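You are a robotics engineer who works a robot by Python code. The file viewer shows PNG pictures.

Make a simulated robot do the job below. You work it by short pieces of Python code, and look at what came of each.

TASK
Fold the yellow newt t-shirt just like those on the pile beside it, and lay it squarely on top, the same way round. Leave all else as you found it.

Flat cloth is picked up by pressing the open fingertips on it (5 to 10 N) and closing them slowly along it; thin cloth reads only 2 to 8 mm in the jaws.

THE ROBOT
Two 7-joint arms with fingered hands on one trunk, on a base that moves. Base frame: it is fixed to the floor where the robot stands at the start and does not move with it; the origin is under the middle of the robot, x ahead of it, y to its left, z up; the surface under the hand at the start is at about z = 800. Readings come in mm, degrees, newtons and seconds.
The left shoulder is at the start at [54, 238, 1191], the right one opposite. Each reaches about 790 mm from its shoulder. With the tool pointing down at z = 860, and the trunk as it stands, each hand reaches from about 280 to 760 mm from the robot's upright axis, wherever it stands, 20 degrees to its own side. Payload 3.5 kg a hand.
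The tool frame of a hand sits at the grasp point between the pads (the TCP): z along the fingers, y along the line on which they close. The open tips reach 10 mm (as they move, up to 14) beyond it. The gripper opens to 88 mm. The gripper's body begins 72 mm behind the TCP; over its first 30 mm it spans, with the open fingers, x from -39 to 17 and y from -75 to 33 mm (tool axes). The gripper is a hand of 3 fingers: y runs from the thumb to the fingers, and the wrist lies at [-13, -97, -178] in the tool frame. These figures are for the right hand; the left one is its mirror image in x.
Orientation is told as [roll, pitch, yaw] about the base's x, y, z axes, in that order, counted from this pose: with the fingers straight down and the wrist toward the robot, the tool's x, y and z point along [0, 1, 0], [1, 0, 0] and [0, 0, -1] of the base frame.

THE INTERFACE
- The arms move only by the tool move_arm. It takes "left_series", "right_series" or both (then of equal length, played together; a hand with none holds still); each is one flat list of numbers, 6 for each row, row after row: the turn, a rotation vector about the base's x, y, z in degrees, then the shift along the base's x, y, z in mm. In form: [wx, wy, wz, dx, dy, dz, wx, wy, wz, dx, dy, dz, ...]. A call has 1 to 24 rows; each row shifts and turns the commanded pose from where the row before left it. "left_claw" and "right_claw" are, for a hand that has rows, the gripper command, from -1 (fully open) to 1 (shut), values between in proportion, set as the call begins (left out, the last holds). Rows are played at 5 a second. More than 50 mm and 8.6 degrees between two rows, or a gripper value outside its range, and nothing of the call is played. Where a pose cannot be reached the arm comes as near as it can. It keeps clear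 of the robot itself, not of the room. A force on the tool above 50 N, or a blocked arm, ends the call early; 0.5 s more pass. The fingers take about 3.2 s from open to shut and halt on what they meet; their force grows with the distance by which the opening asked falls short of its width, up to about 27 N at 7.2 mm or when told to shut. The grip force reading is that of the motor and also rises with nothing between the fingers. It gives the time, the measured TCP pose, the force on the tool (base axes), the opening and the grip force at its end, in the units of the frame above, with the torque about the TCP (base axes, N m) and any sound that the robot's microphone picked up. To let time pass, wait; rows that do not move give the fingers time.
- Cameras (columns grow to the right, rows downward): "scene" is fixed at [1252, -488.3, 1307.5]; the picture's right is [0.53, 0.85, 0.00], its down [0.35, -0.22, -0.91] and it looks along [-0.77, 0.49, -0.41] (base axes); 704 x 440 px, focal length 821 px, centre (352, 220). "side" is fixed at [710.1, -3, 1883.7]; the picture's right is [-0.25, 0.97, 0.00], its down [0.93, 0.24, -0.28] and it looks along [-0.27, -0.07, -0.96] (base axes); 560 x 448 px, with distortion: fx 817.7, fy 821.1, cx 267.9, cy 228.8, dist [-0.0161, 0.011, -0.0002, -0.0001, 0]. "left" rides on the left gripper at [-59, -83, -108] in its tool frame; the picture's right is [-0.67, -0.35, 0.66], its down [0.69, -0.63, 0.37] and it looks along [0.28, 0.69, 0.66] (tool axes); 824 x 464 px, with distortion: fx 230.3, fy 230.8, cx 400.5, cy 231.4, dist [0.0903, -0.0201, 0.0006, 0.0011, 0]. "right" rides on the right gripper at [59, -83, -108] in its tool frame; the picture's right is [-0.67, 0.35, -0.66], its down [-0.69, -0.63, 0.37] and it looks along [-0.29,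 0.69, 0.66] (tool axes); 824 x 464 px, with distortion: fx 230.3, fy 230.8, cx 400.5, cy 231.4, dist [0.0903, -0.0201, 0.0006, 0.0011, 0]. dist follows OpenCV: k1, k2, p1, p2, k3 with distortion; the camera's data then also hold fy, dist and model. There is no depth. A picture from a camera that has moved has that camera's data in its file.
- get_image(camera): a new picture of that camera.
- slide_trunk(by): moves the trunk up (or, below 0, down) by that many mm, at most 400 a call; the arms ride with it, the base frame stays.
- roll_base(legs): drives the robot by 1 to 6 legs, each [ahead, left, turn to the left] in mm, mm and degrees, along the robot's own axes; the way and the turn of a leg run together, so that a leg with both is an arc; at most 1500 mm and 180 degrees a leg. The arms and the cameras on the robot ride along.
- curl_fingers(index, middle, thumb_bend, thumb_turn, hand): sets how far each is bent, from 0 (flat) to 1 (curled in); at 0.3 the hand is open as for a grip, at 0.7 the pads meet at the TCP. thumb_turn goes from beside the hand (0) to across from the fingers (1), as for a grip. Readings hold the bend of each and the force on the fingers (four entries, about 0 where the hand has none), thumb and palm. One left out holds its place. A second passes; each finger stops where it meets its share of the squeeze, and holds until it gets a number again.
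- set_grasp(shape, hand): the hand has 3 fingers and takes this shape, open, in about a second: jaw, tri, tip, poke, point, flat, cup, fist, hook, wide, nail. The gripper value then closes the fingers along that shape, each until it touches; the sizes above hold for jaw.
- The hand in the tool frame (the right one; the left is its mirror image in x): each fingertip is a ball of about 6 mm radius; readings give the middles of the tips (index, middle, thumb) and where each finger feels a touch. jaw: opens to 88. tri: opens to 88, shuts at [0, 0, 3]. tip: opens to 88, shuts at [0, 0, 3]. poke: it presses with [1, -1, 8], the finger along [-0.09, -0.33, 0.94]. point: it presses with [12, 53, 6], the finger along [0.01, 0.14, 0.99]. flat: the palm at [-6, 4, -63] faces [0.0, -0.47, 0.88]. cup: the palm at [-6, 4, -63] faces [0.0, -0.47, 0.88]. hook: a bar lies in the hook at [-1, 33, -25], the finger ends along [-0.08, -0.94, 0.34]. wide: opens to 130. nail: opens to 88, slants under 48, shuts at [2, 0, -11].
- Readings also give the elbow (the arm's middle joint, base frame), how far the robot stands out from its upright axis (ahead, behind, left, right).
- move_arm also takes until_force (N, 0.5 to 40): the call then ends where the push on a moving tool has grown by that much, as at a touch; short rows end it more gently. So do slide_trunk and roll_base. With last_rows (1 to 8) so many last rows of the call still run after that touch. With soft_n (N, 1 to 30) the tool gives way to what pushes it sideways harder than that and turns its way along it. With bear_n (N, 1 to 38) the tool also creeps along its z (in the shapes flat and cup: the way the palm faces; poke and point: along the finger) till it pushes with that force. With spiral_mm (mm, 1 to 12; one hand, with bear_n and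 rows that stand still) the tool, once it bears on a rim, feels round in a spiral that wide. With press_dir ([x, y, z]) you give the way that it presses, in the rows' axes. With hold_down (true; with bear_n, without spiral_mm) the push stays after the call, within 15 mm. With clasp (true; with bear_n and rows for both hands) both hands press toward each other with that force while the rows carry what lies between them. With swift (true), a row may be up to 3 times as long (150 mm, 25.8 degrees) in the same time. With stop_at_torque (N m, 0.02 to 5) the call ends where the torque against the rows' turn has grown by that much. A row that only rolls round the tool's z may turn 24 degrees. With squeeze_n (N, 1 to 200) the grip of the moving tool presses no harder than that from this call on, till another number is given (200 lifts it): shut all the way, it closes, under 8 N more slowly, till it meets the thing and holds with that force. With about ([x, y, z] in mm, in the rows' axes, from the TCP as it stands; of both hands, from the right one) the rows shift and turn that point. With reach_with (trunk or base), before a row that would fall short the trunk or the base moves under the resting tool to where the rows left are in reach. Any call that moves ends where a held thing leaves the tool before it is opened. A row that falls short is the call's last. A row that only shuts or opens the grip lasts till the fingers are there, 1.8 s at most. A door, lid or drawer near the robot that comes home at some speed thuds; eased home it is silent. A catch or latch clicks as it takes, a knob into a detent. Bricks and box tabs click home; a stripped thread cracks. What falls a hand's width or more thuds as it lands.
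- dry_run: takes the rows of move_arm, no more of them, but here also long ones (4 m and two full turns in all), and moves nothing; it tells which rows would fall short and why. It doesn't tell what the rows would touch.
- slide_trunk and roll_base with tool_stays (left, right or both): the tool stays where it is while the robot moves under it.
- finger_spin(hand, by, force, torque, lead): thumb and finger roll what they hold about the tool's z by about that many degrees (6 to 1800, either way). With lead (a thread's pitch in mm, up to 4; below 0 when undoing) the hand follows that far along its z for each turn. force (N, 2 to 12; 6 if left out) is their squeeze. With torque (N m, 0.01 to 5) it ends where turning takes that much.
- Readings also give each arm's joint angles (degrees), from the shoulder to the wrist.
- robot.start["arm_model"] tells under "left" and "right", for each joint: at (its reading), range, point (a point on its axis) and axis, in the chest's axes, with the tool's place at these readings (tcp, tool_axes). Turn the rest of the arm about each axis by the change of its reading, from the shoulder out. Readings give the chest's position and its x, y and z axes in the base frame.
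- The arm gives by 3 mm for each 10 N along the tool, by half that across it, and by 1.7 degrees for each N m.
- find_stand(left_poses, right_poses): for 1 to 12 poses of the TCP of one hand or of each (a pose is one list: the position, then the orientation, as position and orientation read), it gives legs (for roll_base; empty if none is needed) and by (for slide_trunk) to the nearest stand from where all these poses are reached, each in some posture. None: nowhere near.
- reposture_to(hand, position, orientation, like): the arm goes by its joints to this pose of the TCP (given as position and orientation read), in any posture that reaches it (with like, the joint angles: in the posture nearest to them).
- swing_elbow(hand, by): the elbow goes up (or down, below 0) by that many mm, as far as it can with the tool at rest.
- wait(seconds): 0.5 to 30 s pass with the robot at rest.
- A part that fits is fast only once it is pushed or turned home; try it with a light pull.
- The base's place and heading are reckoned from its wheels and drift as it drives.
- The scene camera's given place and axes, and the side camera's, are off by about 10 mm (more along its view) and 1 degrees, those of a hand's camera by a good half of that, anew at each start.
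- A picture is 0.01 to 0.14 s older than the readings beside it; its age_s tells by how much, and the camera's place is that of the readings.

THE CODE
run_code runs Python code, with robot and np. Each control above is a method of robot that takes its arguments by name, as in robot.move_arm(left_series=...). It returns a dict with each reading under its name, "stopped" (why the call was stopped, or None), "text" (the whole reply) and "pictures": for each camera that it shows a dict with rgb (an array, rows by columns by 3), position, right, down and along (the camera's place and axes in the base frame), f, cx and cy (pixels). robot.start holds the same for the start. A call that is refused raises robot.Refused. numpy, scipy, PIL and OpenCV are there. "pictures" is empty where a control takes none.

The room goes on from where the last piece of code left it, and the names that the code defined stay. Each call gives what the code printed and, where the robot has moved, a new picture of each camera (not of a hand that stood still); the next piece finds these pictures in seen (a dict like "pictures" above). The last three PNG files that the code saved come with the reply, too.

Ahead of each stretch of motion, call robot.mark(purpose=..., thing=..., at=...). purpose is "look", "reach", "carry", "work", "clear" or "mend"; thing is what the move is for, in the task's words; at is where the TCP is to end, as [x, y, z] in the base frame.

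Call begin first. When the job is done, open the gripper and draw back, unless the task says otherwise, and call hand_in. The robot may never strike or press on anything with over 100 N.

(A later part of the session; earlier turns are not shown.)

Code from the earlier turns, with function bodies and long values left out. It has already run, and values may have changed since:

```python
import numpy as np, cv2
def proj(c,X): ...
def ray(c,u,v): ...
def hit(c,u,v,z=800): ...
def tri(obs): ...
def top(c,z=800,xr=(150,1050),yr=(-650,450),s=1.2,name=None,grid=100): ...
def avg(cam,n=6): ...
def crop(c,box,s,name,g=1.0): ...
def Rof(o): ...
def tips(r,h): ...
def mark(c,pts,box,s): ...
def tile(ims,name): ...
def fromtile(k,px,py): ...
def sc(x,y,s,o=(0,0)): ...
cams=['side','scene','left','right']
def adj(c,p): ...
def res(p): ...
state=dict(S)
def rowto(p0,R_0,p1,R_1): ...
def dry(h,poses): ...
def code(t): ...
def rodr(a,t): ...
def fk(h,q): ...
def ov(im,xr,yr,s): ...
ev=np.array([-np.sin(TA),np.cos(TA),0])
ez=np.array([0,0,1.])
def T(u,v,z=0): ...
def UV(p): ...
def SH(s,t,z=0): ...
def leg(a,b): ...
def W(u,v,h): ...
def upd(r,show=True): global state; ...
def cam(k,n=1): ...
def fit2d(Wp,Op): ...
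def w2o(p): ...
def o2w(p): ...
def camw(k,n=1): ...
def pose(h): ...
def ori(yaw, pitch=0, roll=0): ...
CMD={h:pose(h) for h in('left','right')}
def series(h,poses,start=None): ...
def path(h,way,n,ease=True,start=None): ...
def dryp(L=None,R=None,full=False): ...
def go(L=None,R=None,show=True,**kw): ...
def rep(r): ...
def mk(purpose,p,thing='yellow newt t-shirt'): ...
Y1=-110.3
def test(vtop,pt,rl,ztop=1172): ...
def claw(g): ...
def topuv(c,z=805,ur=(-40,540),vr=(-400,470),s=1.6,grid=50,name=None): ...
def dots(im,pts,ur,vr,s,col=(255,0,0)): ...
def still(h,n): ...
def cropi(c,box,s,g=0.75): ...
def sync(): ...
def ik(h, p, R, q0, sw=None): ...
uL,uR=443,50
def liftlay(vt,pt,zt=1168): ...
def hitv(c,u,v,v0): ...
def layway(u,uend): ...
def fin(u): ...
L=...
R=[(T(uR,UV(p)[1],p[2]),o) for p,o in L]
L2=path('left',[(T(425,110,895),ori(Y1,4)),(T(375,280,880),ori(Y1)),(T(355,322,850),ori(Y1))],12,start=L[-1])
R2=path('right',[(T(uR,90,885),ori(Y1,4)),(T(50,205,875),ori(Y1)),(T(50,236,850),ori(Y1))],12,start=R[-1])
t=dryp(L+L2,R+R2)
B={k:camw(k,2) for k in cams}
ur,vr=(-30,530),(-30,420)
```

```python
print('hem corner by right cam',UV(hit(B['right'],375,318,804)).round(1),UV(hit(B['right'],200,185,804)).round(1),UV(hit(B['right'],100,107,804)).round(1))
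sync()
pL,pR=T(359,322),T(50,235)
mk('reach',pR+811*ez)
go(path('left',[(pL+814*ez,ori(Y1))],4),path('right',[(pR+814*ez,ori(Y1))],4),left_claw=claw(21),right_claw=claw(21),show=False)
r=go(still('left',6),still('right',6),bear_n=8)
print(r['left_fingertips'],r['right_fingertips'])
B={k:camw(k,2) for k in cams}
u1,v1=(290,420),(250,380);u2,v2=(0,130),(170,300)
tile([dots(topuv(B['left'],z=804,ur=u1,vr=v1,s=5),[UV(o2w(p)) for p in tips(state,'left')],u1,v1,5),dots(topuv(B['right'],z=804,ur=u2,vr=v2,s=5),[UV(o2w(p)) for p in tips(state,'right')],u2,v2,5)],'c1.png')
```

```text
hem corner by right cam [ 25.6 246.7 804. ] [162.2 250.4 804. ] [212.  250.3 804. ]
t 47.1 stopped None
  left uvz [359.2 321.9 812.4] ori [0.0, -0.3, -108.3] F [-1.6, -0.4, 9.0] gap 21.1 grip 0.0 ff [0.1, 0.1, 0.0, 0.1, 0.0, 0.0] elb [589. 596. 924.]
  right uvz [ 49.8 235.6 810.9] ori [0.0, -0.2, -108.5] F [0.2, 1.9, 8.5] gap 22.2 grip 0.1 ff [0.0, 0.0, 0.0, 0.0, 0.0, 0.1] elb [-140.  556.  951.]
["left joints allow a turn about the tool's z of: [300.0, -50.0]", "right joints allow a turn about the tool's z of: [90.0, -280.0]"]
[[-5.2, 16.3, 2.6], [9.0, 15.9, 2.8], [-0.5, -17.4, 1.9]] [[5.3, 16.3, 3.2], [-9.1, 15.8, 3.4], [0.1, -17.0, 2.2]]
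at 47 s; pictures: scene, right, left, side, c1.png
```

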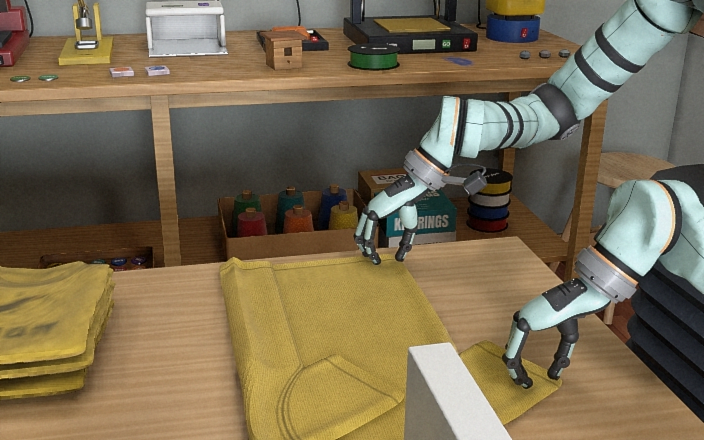

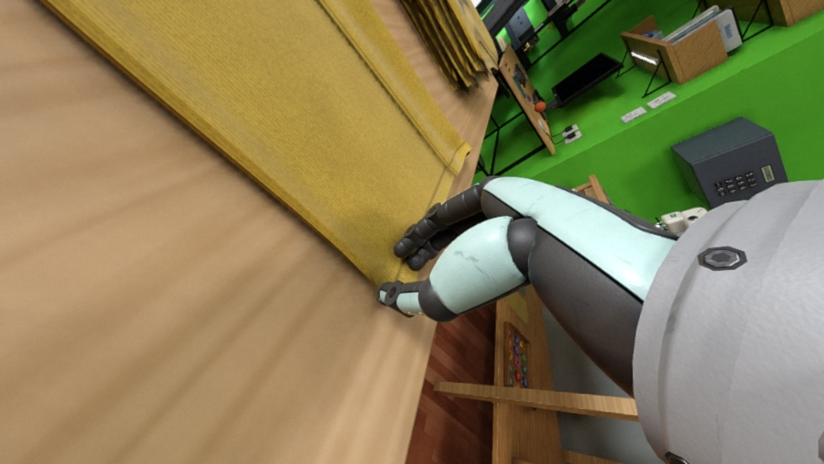

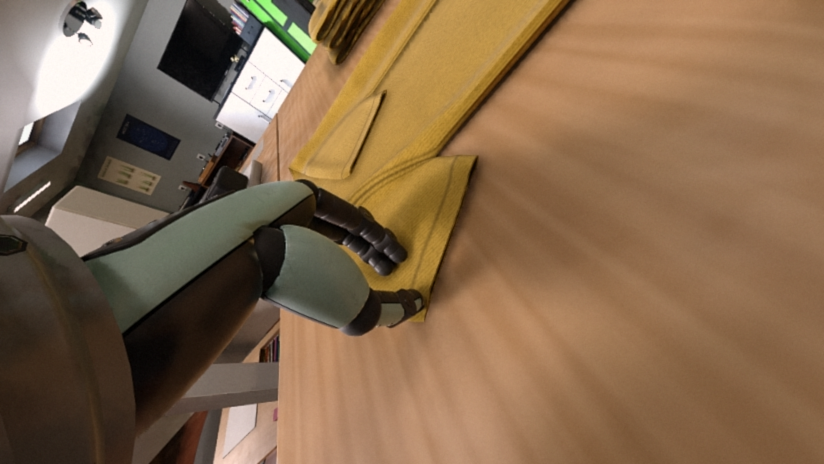

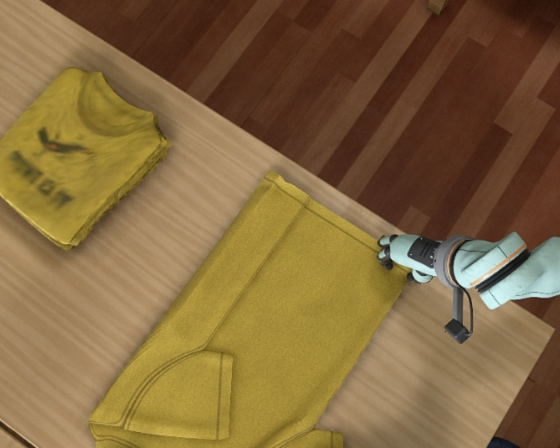

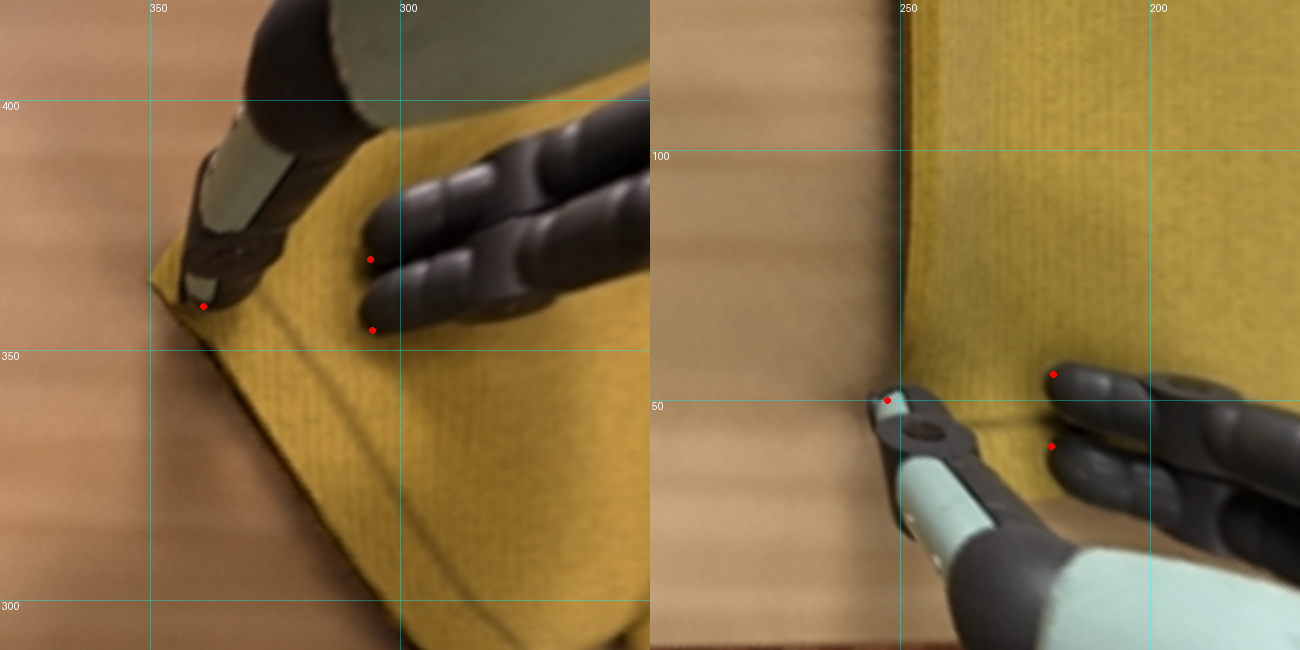

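```python
def slide(h,d,n,m):
    p,R=CMD[h];return [(p+np.array(d)*min(1,(i+1)/n),R) for i in range(m)]
mk('work',CMD['right'][0]-9*ev)
r=go(slide('left',-9*ev,4,7),slide('right',-9*ev,4,7),bear_n=8,left_claw=1,right_claw=1)
print(r['left_fingertips'],r['right_fingertips'])
B={k:camw(k,2) for k in cams}
tile([cropi(B['left'],(340,200,500,360),5),cropi(B['right'],(310,200,470,360),5)],'c1.png')
topuv(B['side'],z=805,ur=(-30,530),vr=(-30,420),s=1.5,name='c2.png')
```

```text
t 49.0 stopped None
  left uvz [359.2 313.2 811.9] ori [0.0, -0.1, -108.3] F [-1.3, 1.0, 3.3] gap 0.0 grip 26.7 ff [0.0, 0.0, 0.0, 0.1, 0.0, 0.0] elb [587. 590. 925.]
  right uvz [ 49.6 226.7 811.2] ori [-0.1, 0.0, -108.6] F [-0.2, 3.0, 10.4] gap 0.0 grip 26.5 ff [0.0, 0.1, 0.0, 0.0, 0.0, 0.1] elb [-137.  550.  953.]
["left joints allow a turn about the tool's z of: [300.0, -50.0]", "right joints allow a turn about the tool's z of: [100.0, -280.0]"]
[[-4.7, -1.2, 2.3], [9.1, -2.9, 2.8], [0.7, 1.3, 1.1]] [[5.2, 1.2, 3.2], [-8.8, 1.3, 1.5], [0.2, -7.0, 3.2]]
at 49 s; pictures: scene, right, left, side, c1.png, c2.png
```

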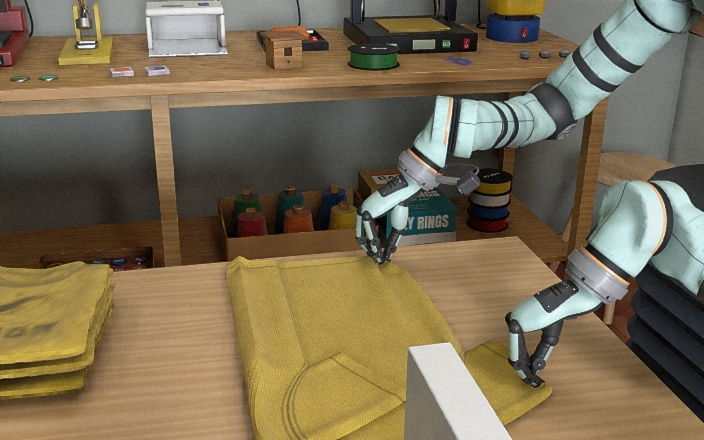

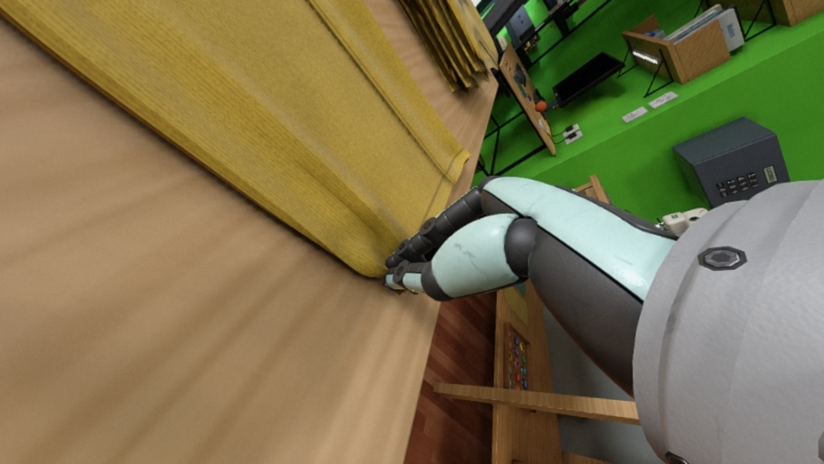

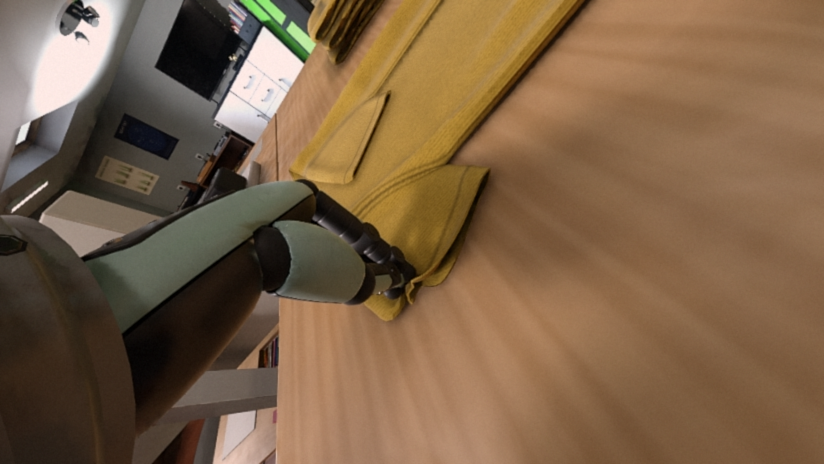

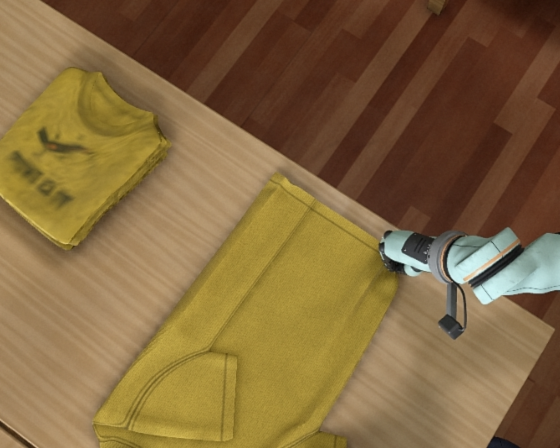

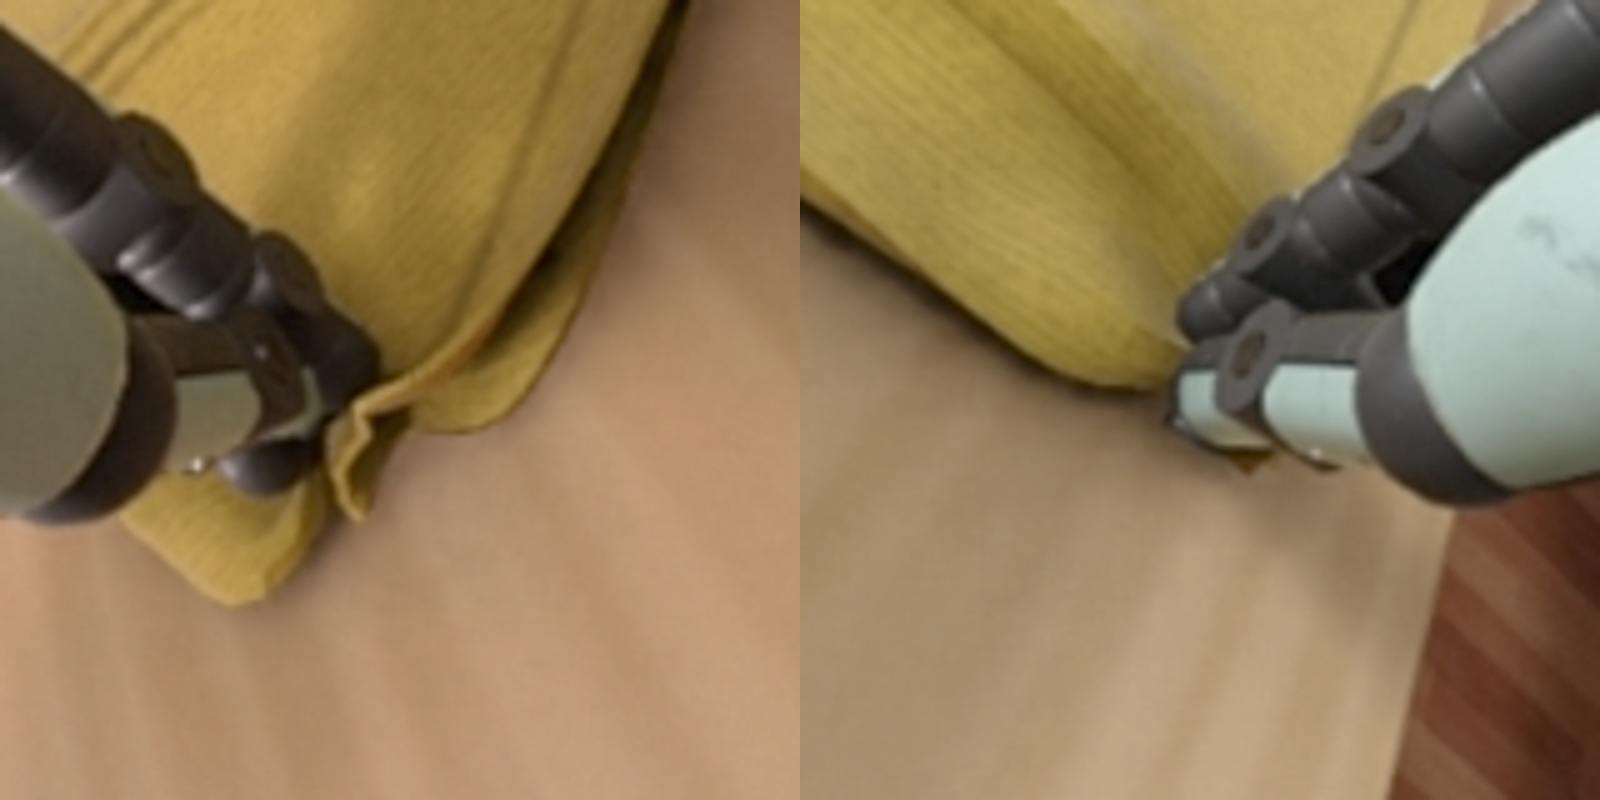

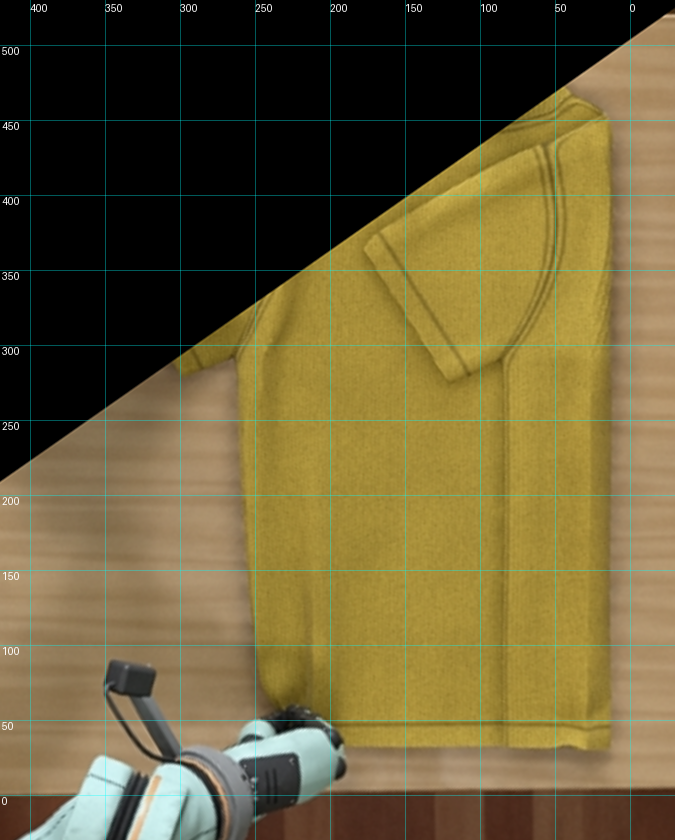

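```python
mk('work',T(50,220,832))
r=go(path('left',[(T(359,305,845),ori(Y1))],4),path('right',[(T(50,222,830),ori(Y1))],4))
print(r['left_fingertips'],r['right_fingertips'])
B={k:camw(k,2) for k in cams}
tile([cropi(B['left'],(340,180,540,380),4),cropi(B['right'],(290,180,490,380),4)],'c1.png')
crop(B['scene'],(340,200,620,440),4,'c2.png')
```

```text
t 50.5 stopped None
  left uvz [358.5 304.8 843.6] ori [0.0, 0.0, -108.3] F [-0.5, 0.3, 0.9] gap 0.0 grip 6.0 ff [0.0, 0.0, 0.0, 0.1, 0.0, 0.0] elb [578. 579. 927.]
  right uvz [ 49.9 222.  826.8] ori [0.0, 0.2, -107.9] F [-0.4, 4.2, 1.5] gap 0.0 grip 27.2 ff [0.0, 0.0, 0.0, 0.1, 0.0, 0.1] elb [-138.  543.  957.]
["left joints allow a turn about the tool's z of: [300.0, -50.0]", "right joints allow a turn about the tool's z of: [100.0, -280.0]"]
[[-5.7, 3.8, 3.5], [9.2, -0.6, 2.6], [1.0, -1.6, 1.3]] [[6.6, 0.8, 3.2], [-8.6, 1.4, 1.4], [-1.2, -1.7, 1.7]]
at 51 s; pictures: scene, right, left, side, c1.png, c2.png
```

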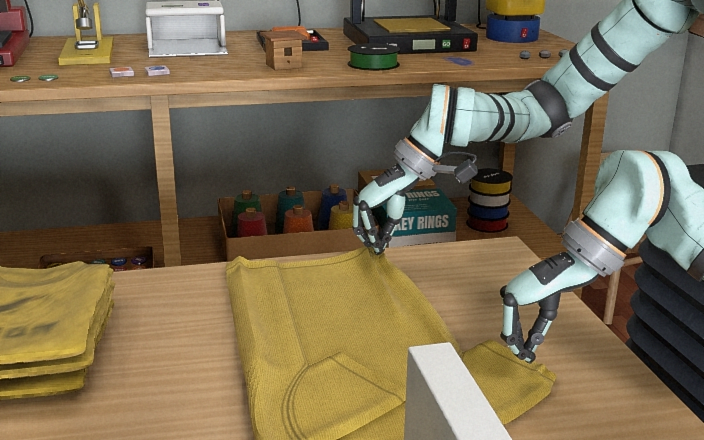

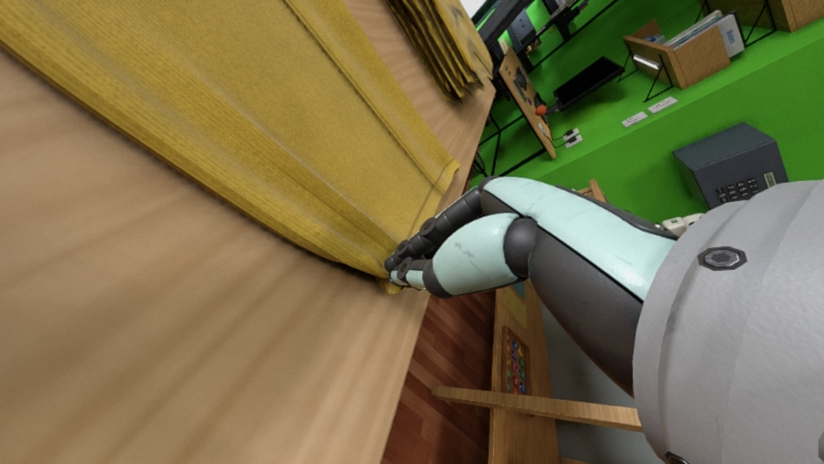

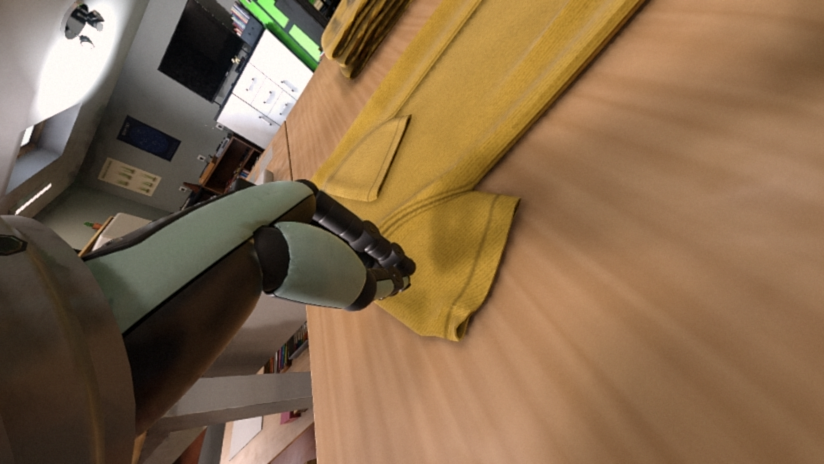

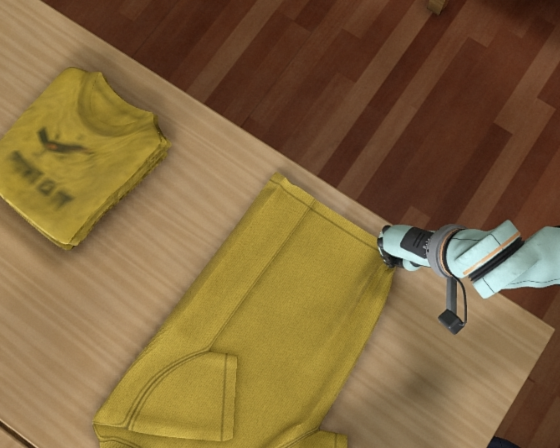

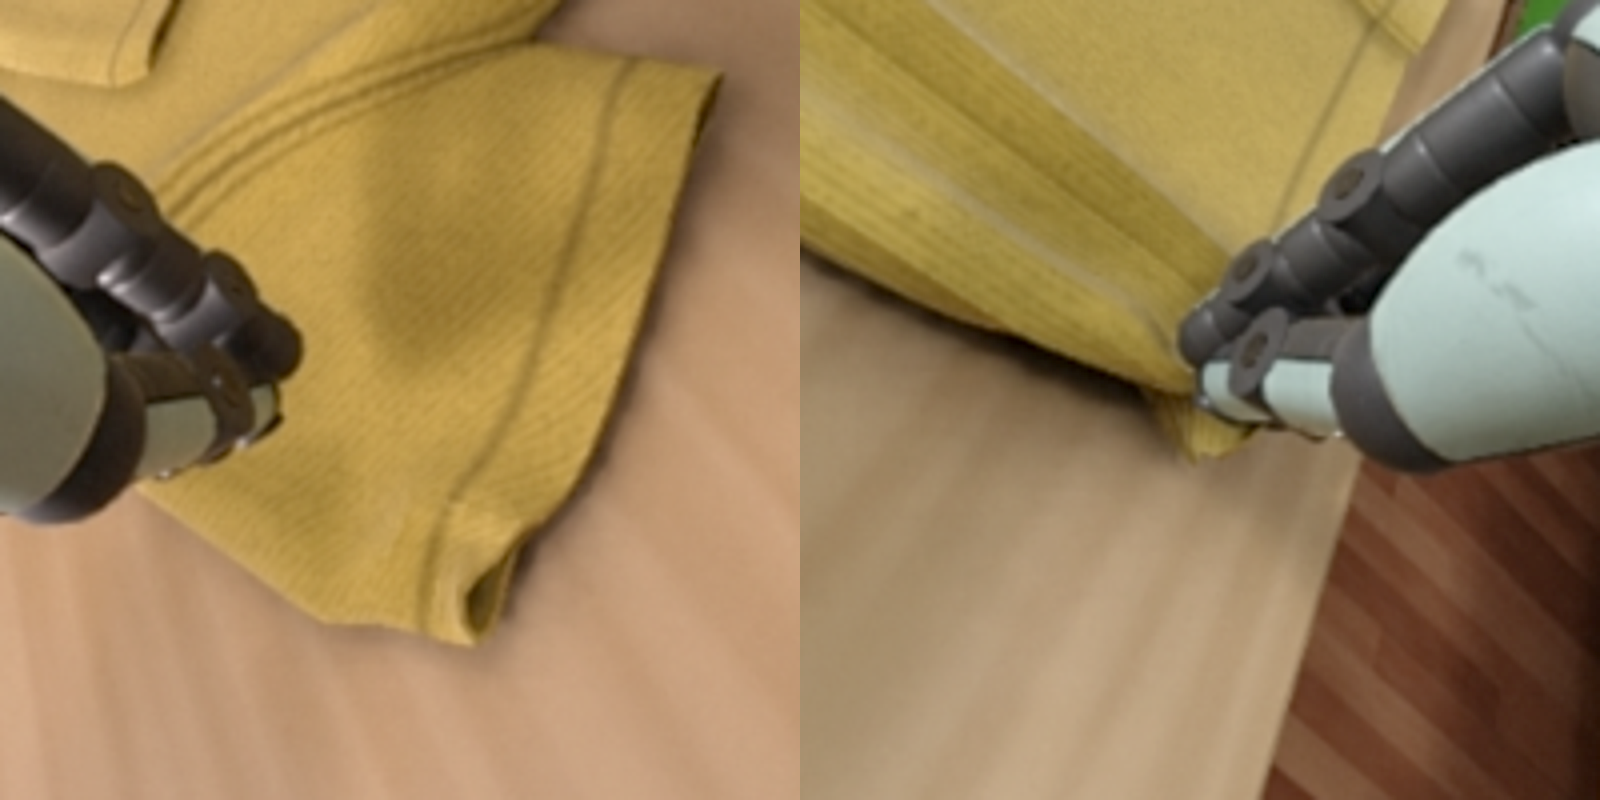

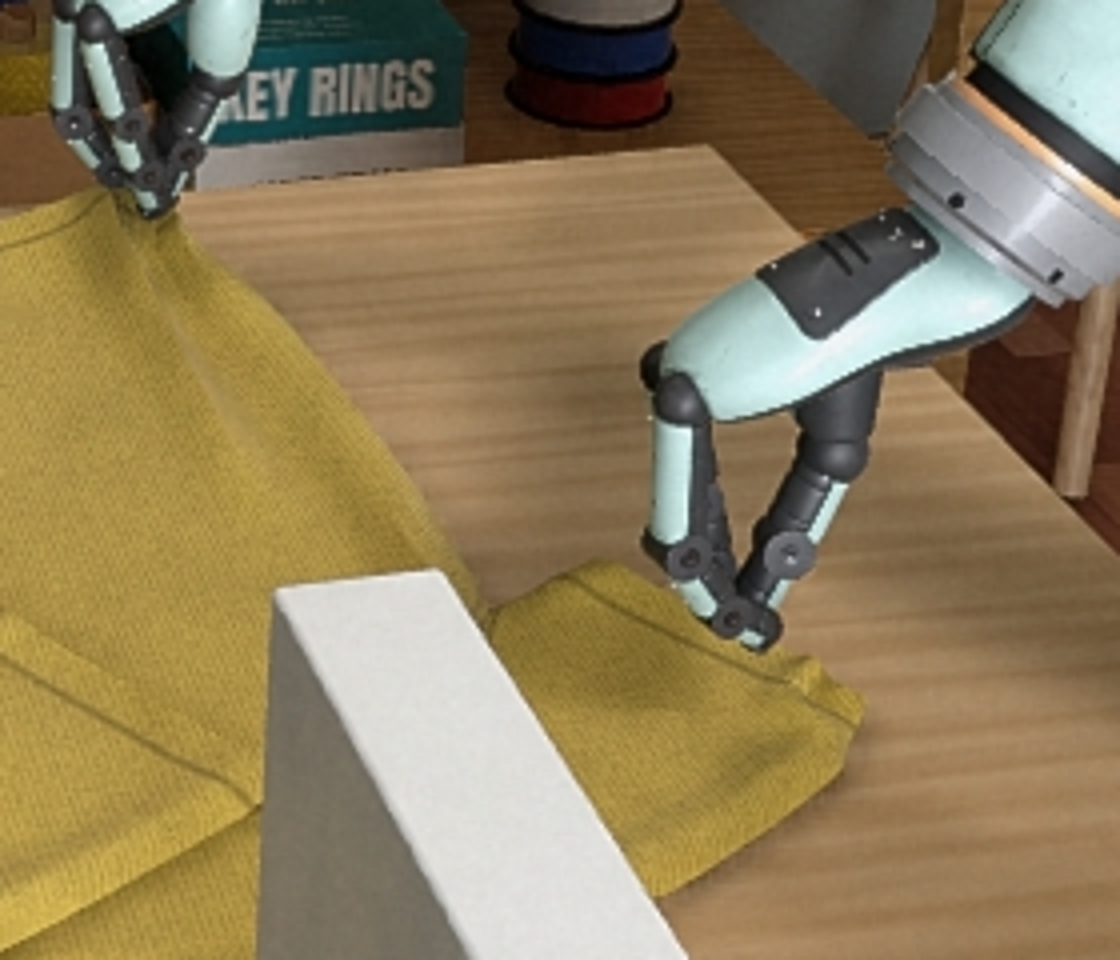

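```python
u1,v1=(260,460),(200,400)
tile([topuv(B['left'],z=804,ur=u1,vr=v1,s=4,grid=25),topuv(B['scene'],z=804,ur=u1,vr=v1,s=4,grid=25)],'c1.png')
```

```text
at 51 s; pictures: c1.png
```

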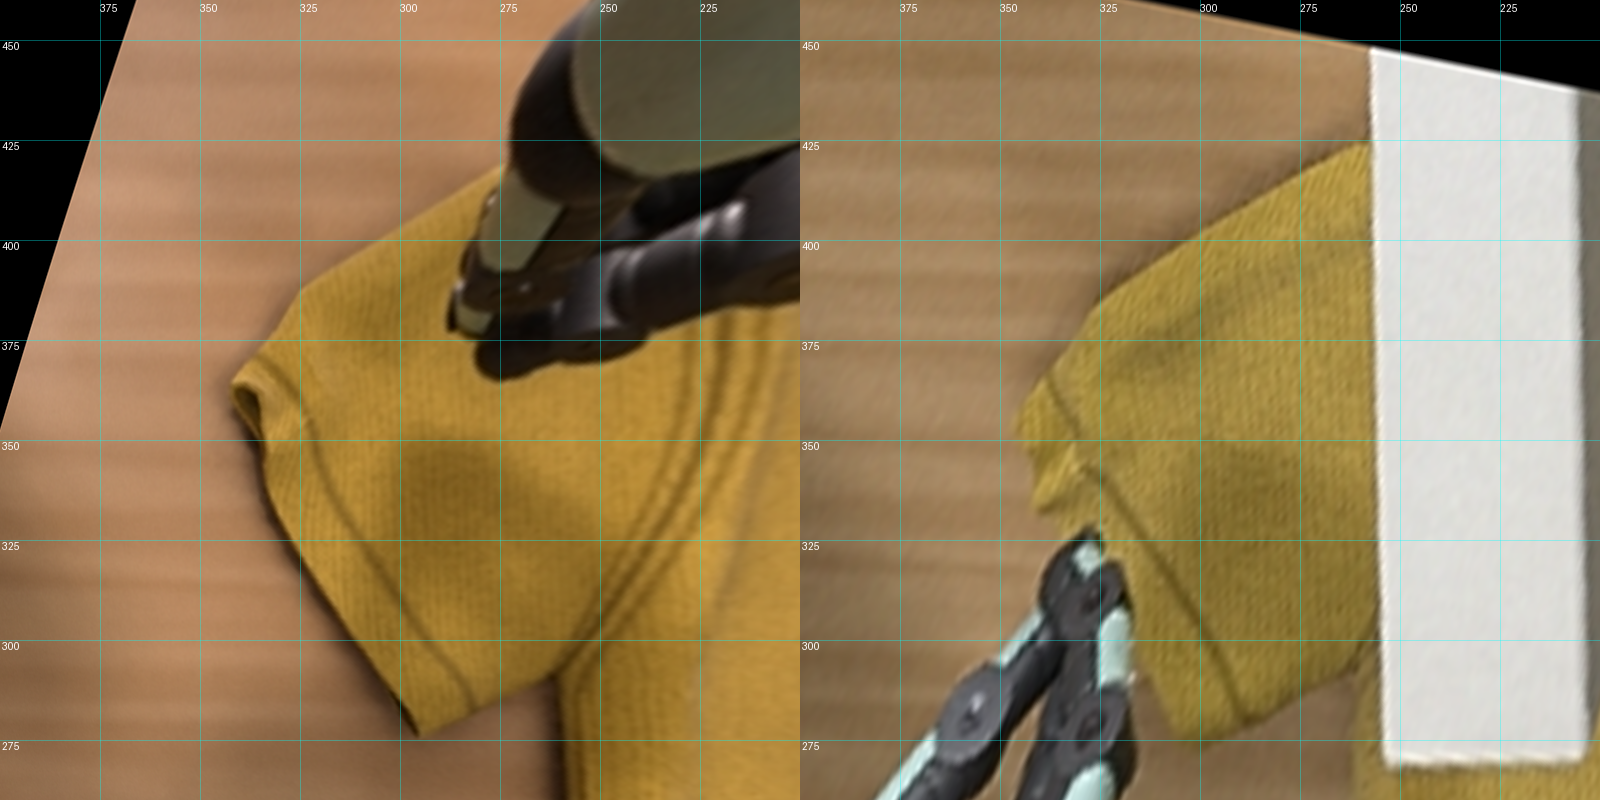

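```python
sync()
pL=T(362,305)
mk('mend',pL+812*ez)
go(path('left',[(pL+835*ez,ori(Y1,1.5)),(pL+822*ez,ori(Y1,1.5))],7),left_claw=claw(38),show=False)
print(state['left_fingertips'],state['left_finger_gap'])
go(path('left',[(pL+813*ez,ori(Y1,1.5))],2),show=False)
r=go(still('left',6),bear_n=8);print(r['left_fingertips'])
r=go(slide('left',-10*ev,7,10),bear_n=8,left_claw=1)
print(r['left_fingertips'],r['right_fingertips'])
B={k:camw(k,2) for k in cams}
tile([cropi(B['left'],(340,180,540,380),4),cropi(B['scene'],(450,290,600,440),5.3)],'c1.png')
```

```text
[[-4.5, 25.2, 2.7], [9.1, 24.2, 3.0], [0.4, -26.6, 1.7]] 39.4
t 54.8 stopped None
  left uvz [361.7 305.3 812.8] ori [-0.4, -1.4, -108.3] F [-0.6, 1.6, 9.4] gap 37.1 grip 0.0 ff [0.0, 0.0, 0.1, 0.1, 0.0, 0.0] elb [588. 590. 926.]
  right uvz [ 49.5 222.7 826.6] ori [0.0, 0.2, -108.0] F [0.1, 4.5, 1.8] gap 0.0 grip 26.8 ff [0.0, 0.0, 0.0, 0.0, 0.0, 0.1] elb [-138.  543.  957.]
["left joints allow a turn about the tool's z of: [300.0, -50.0]"]
[[-4.5, 25.2, 2.7], [9.1, 24.2, 3.0], [0.0, -25.6, 3.8]]
t 57.3 stopped None
  left uvz [361.8 294.6 813.1] ori [0.1, -1.6, -108.3] F [-1.6, 1.0, 10.2] gap 0.0 grip 27.3 ff [0.1, 0.0, 0.0, 0.0, 0.0, 0.0] elb [586. 583. 928.]
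  right uvz [ 49.4 222.5 826.5] ori [0.0, 0.2, -108.0] F [0.5, 3.2, -0.2] gap 0.0 grip 27.1 ff [0.0, 0.0, 0.1, 0.1, 0.0, 0.1] elb [-138.  543.  957.]
["left joints allow a turn about the tool's z of: [300.0, -50.0]"]
[[-5.3, 2.8, 4.2], [9.6, 1.0, 4.0], [1.0, -8.2, 3.9]] [[6.6, 0.8, 3.2], [-8.6, 1.4, 1.4], [-1.2, -1.7, 1.7]]
at 58 s; pictures: scene, left, side, c1.png
```

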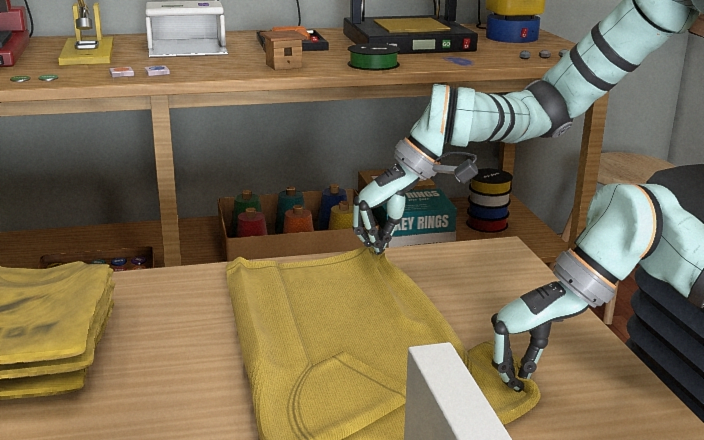

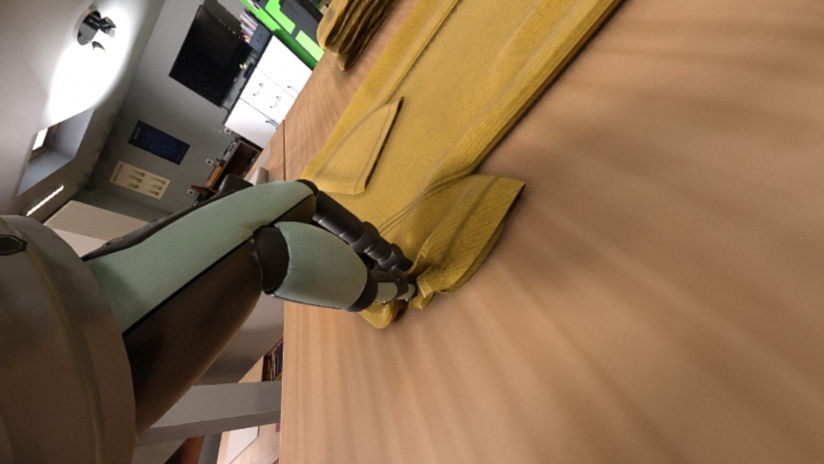

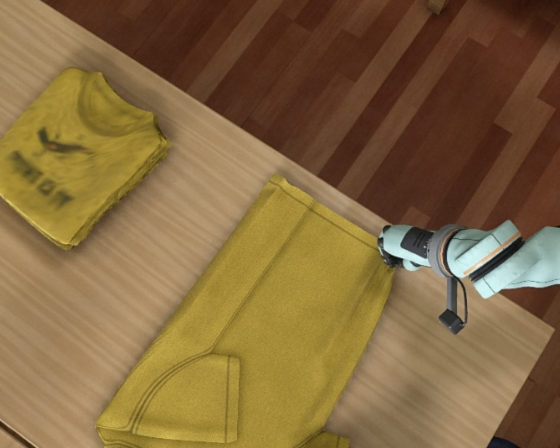

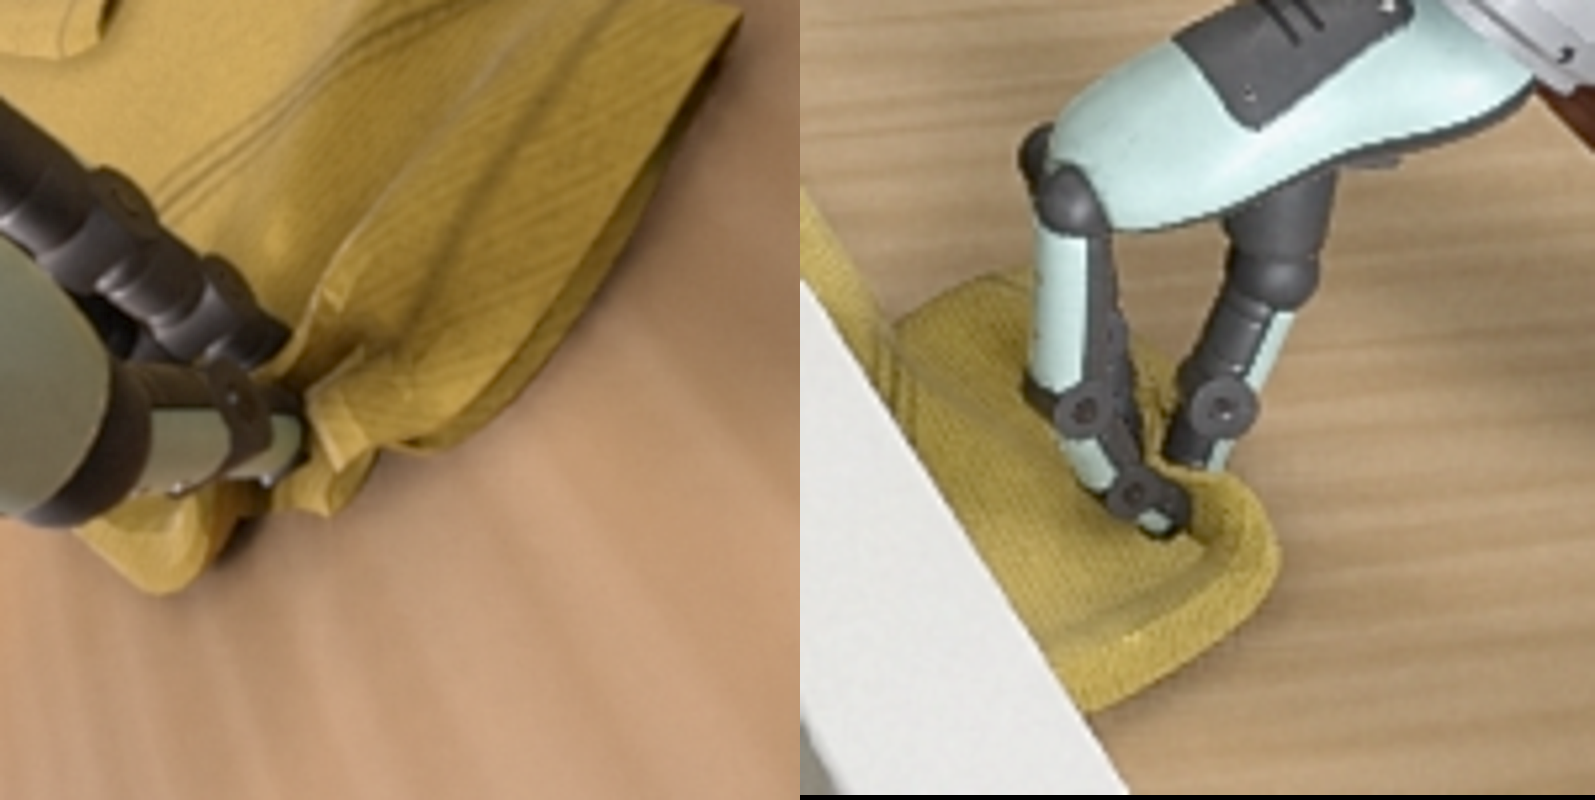

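```python
mk('work',T(50,168,824))
L=path('left',[(T(362,270,862),ori(Y1,1)),(T(363,200,890),ori(Y1)),(T(364,145,868),ori(Y1,-3)),(T(364,116,838),ori(Y1,-5))],18)
R=path('right',[(T(50,212,837),ori(Y1)),(T(50,193,841),ori(Y1,-2)),(T(50,177,835),ori(Y1,-4)),(T(50,169,827),ori(Y1,-5))],18)
print(dryp(L,R))
r=go(L,R)
print(r['left_fingertips'],r['right_fingertips'])
B={k:camw(k,2) for k in cams}
ur,vr=(-30,530),(-30,300)
tile([topuv(B[k],z=808,ur=ur,vr=vr,s=1.6) for k in('side','left','right')],'c1.png')
```

```text
every row is in reach
t 61.5 stopped None
  left uvz [364.9 116.3 833.9] ori [-0.1, 5.2, -108.3] F [0.2, 0.7, 0.6] gap 0.0 grip 26.8 ff [0.0, 0.0, 0.1, 0.0, 0.0, 0.0] elb [ 518.  452. 1012.]
  right uvz [ 50.3 168.6 827. ] ori [0.3, 4.6, -108.6] F [-1.0, 1.5, 1.6] gap 0.0 grip 27.1 ff [0.0, 0.0, 0.0, 0.0, 0.0, 0.0] elb [-114.  495.  974.]
["left joints allow a turn about the tool's z of: [60.0, -60.0]", "right joints allow a turn about the tool's z of: [110.0, -110.0]"]
[[-6.1, 3.0, 4.0], [9.1, 0.0, 3.8], [0.9, -8.4, 5.1]] [[6.6, 0.8, 3.2], [-8.6, 1.4, 1.4], [-1.2, -1.7, 1.7]]
at 63 s; pictures: scene, right, left, side, c1.png
```

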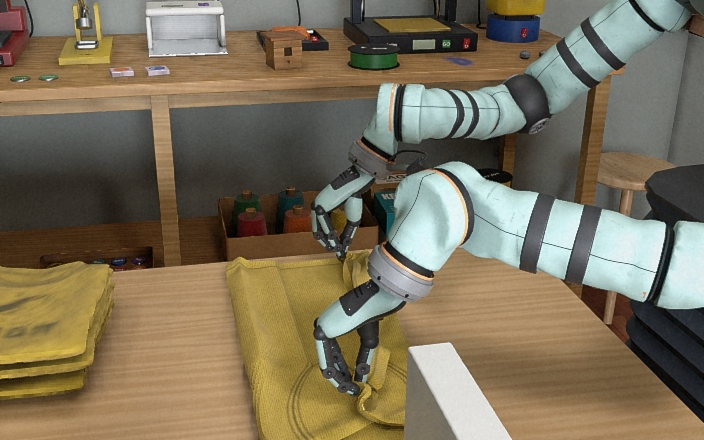

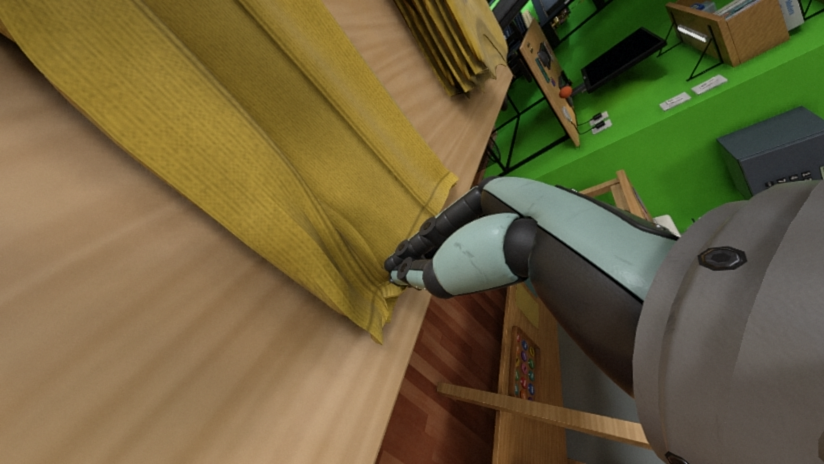

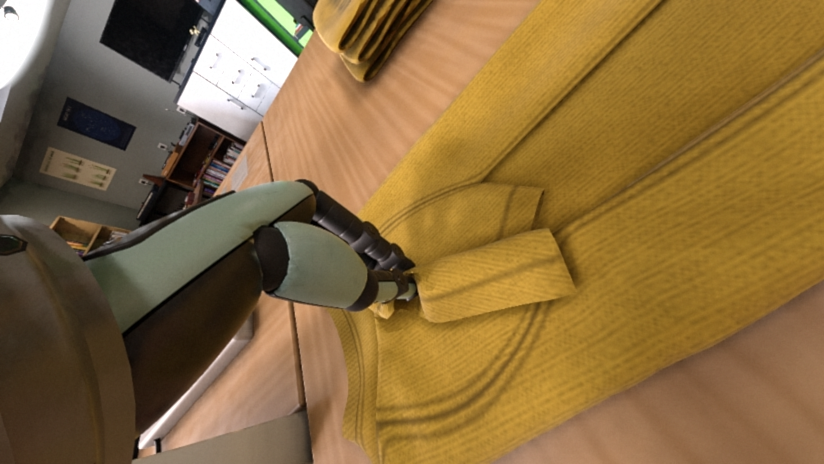

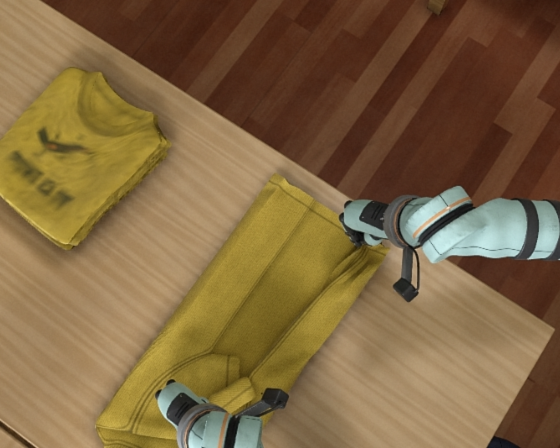

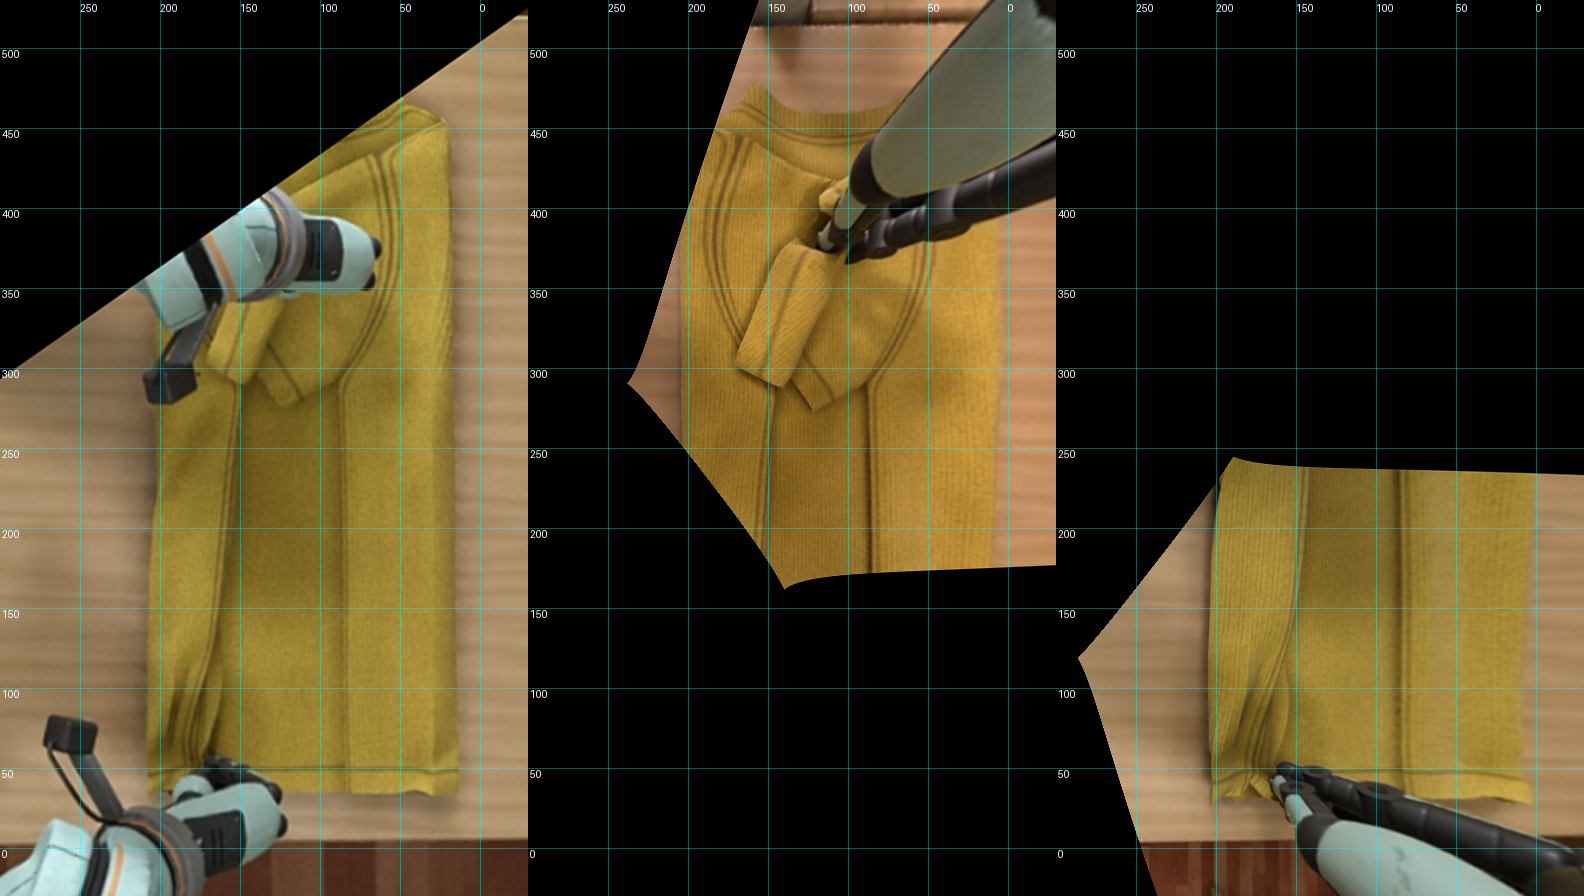

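```python
sync()
mk('work',T(50,146,823))
L=path('left',[(T(364,95,830),ori(Y1,-5))],5);R=path('right',[(T(49,146,823),ori(Y1,-5))],5)
r=go(L,R)
B={k:camw(k,2) for k in cams}
ur,vr=(0,500),(-20,260)
tile([topuv(B[k],z=810,ur=ur,vr=vr,s=2,grid=50) for k in('side','left','right')],'c1.png')
tile([cropi(B['left'],(340,180,620,400),3),cropi(B['right'],(260,160,480,380),3)],'c2.png')
```

```text
t 64.8 stopped None
  left uvz [363.6  94.7 830.1] ori [0.0, 5.1, -108.3] F [-0.2, 1.4, -0.3] gap 0.0 grip 26.8 ff [0.1, 0.0, 0.0, 0.0, 0.1, 0.0] elb [ 502.  438. 1029.]
  right uvz [ 49.2 146.  822.9] ori [-0.2, 4.9, -108.1] F [0.0, 4.6, 0.6] gap 0.0 grip 27.0 ff [0.1, 0.0, 0.0, 0.0, 0.0, 0.0] elb [-103.  480.  983.]
["left joints allow a turn about the tool's z of: [50.0, -40.0]", "right joints allow a turn about the tool's z of: [100.0, -90.0]"]
at 65 s; pictures: scene, right, left, side, c1.png, c2.png
```

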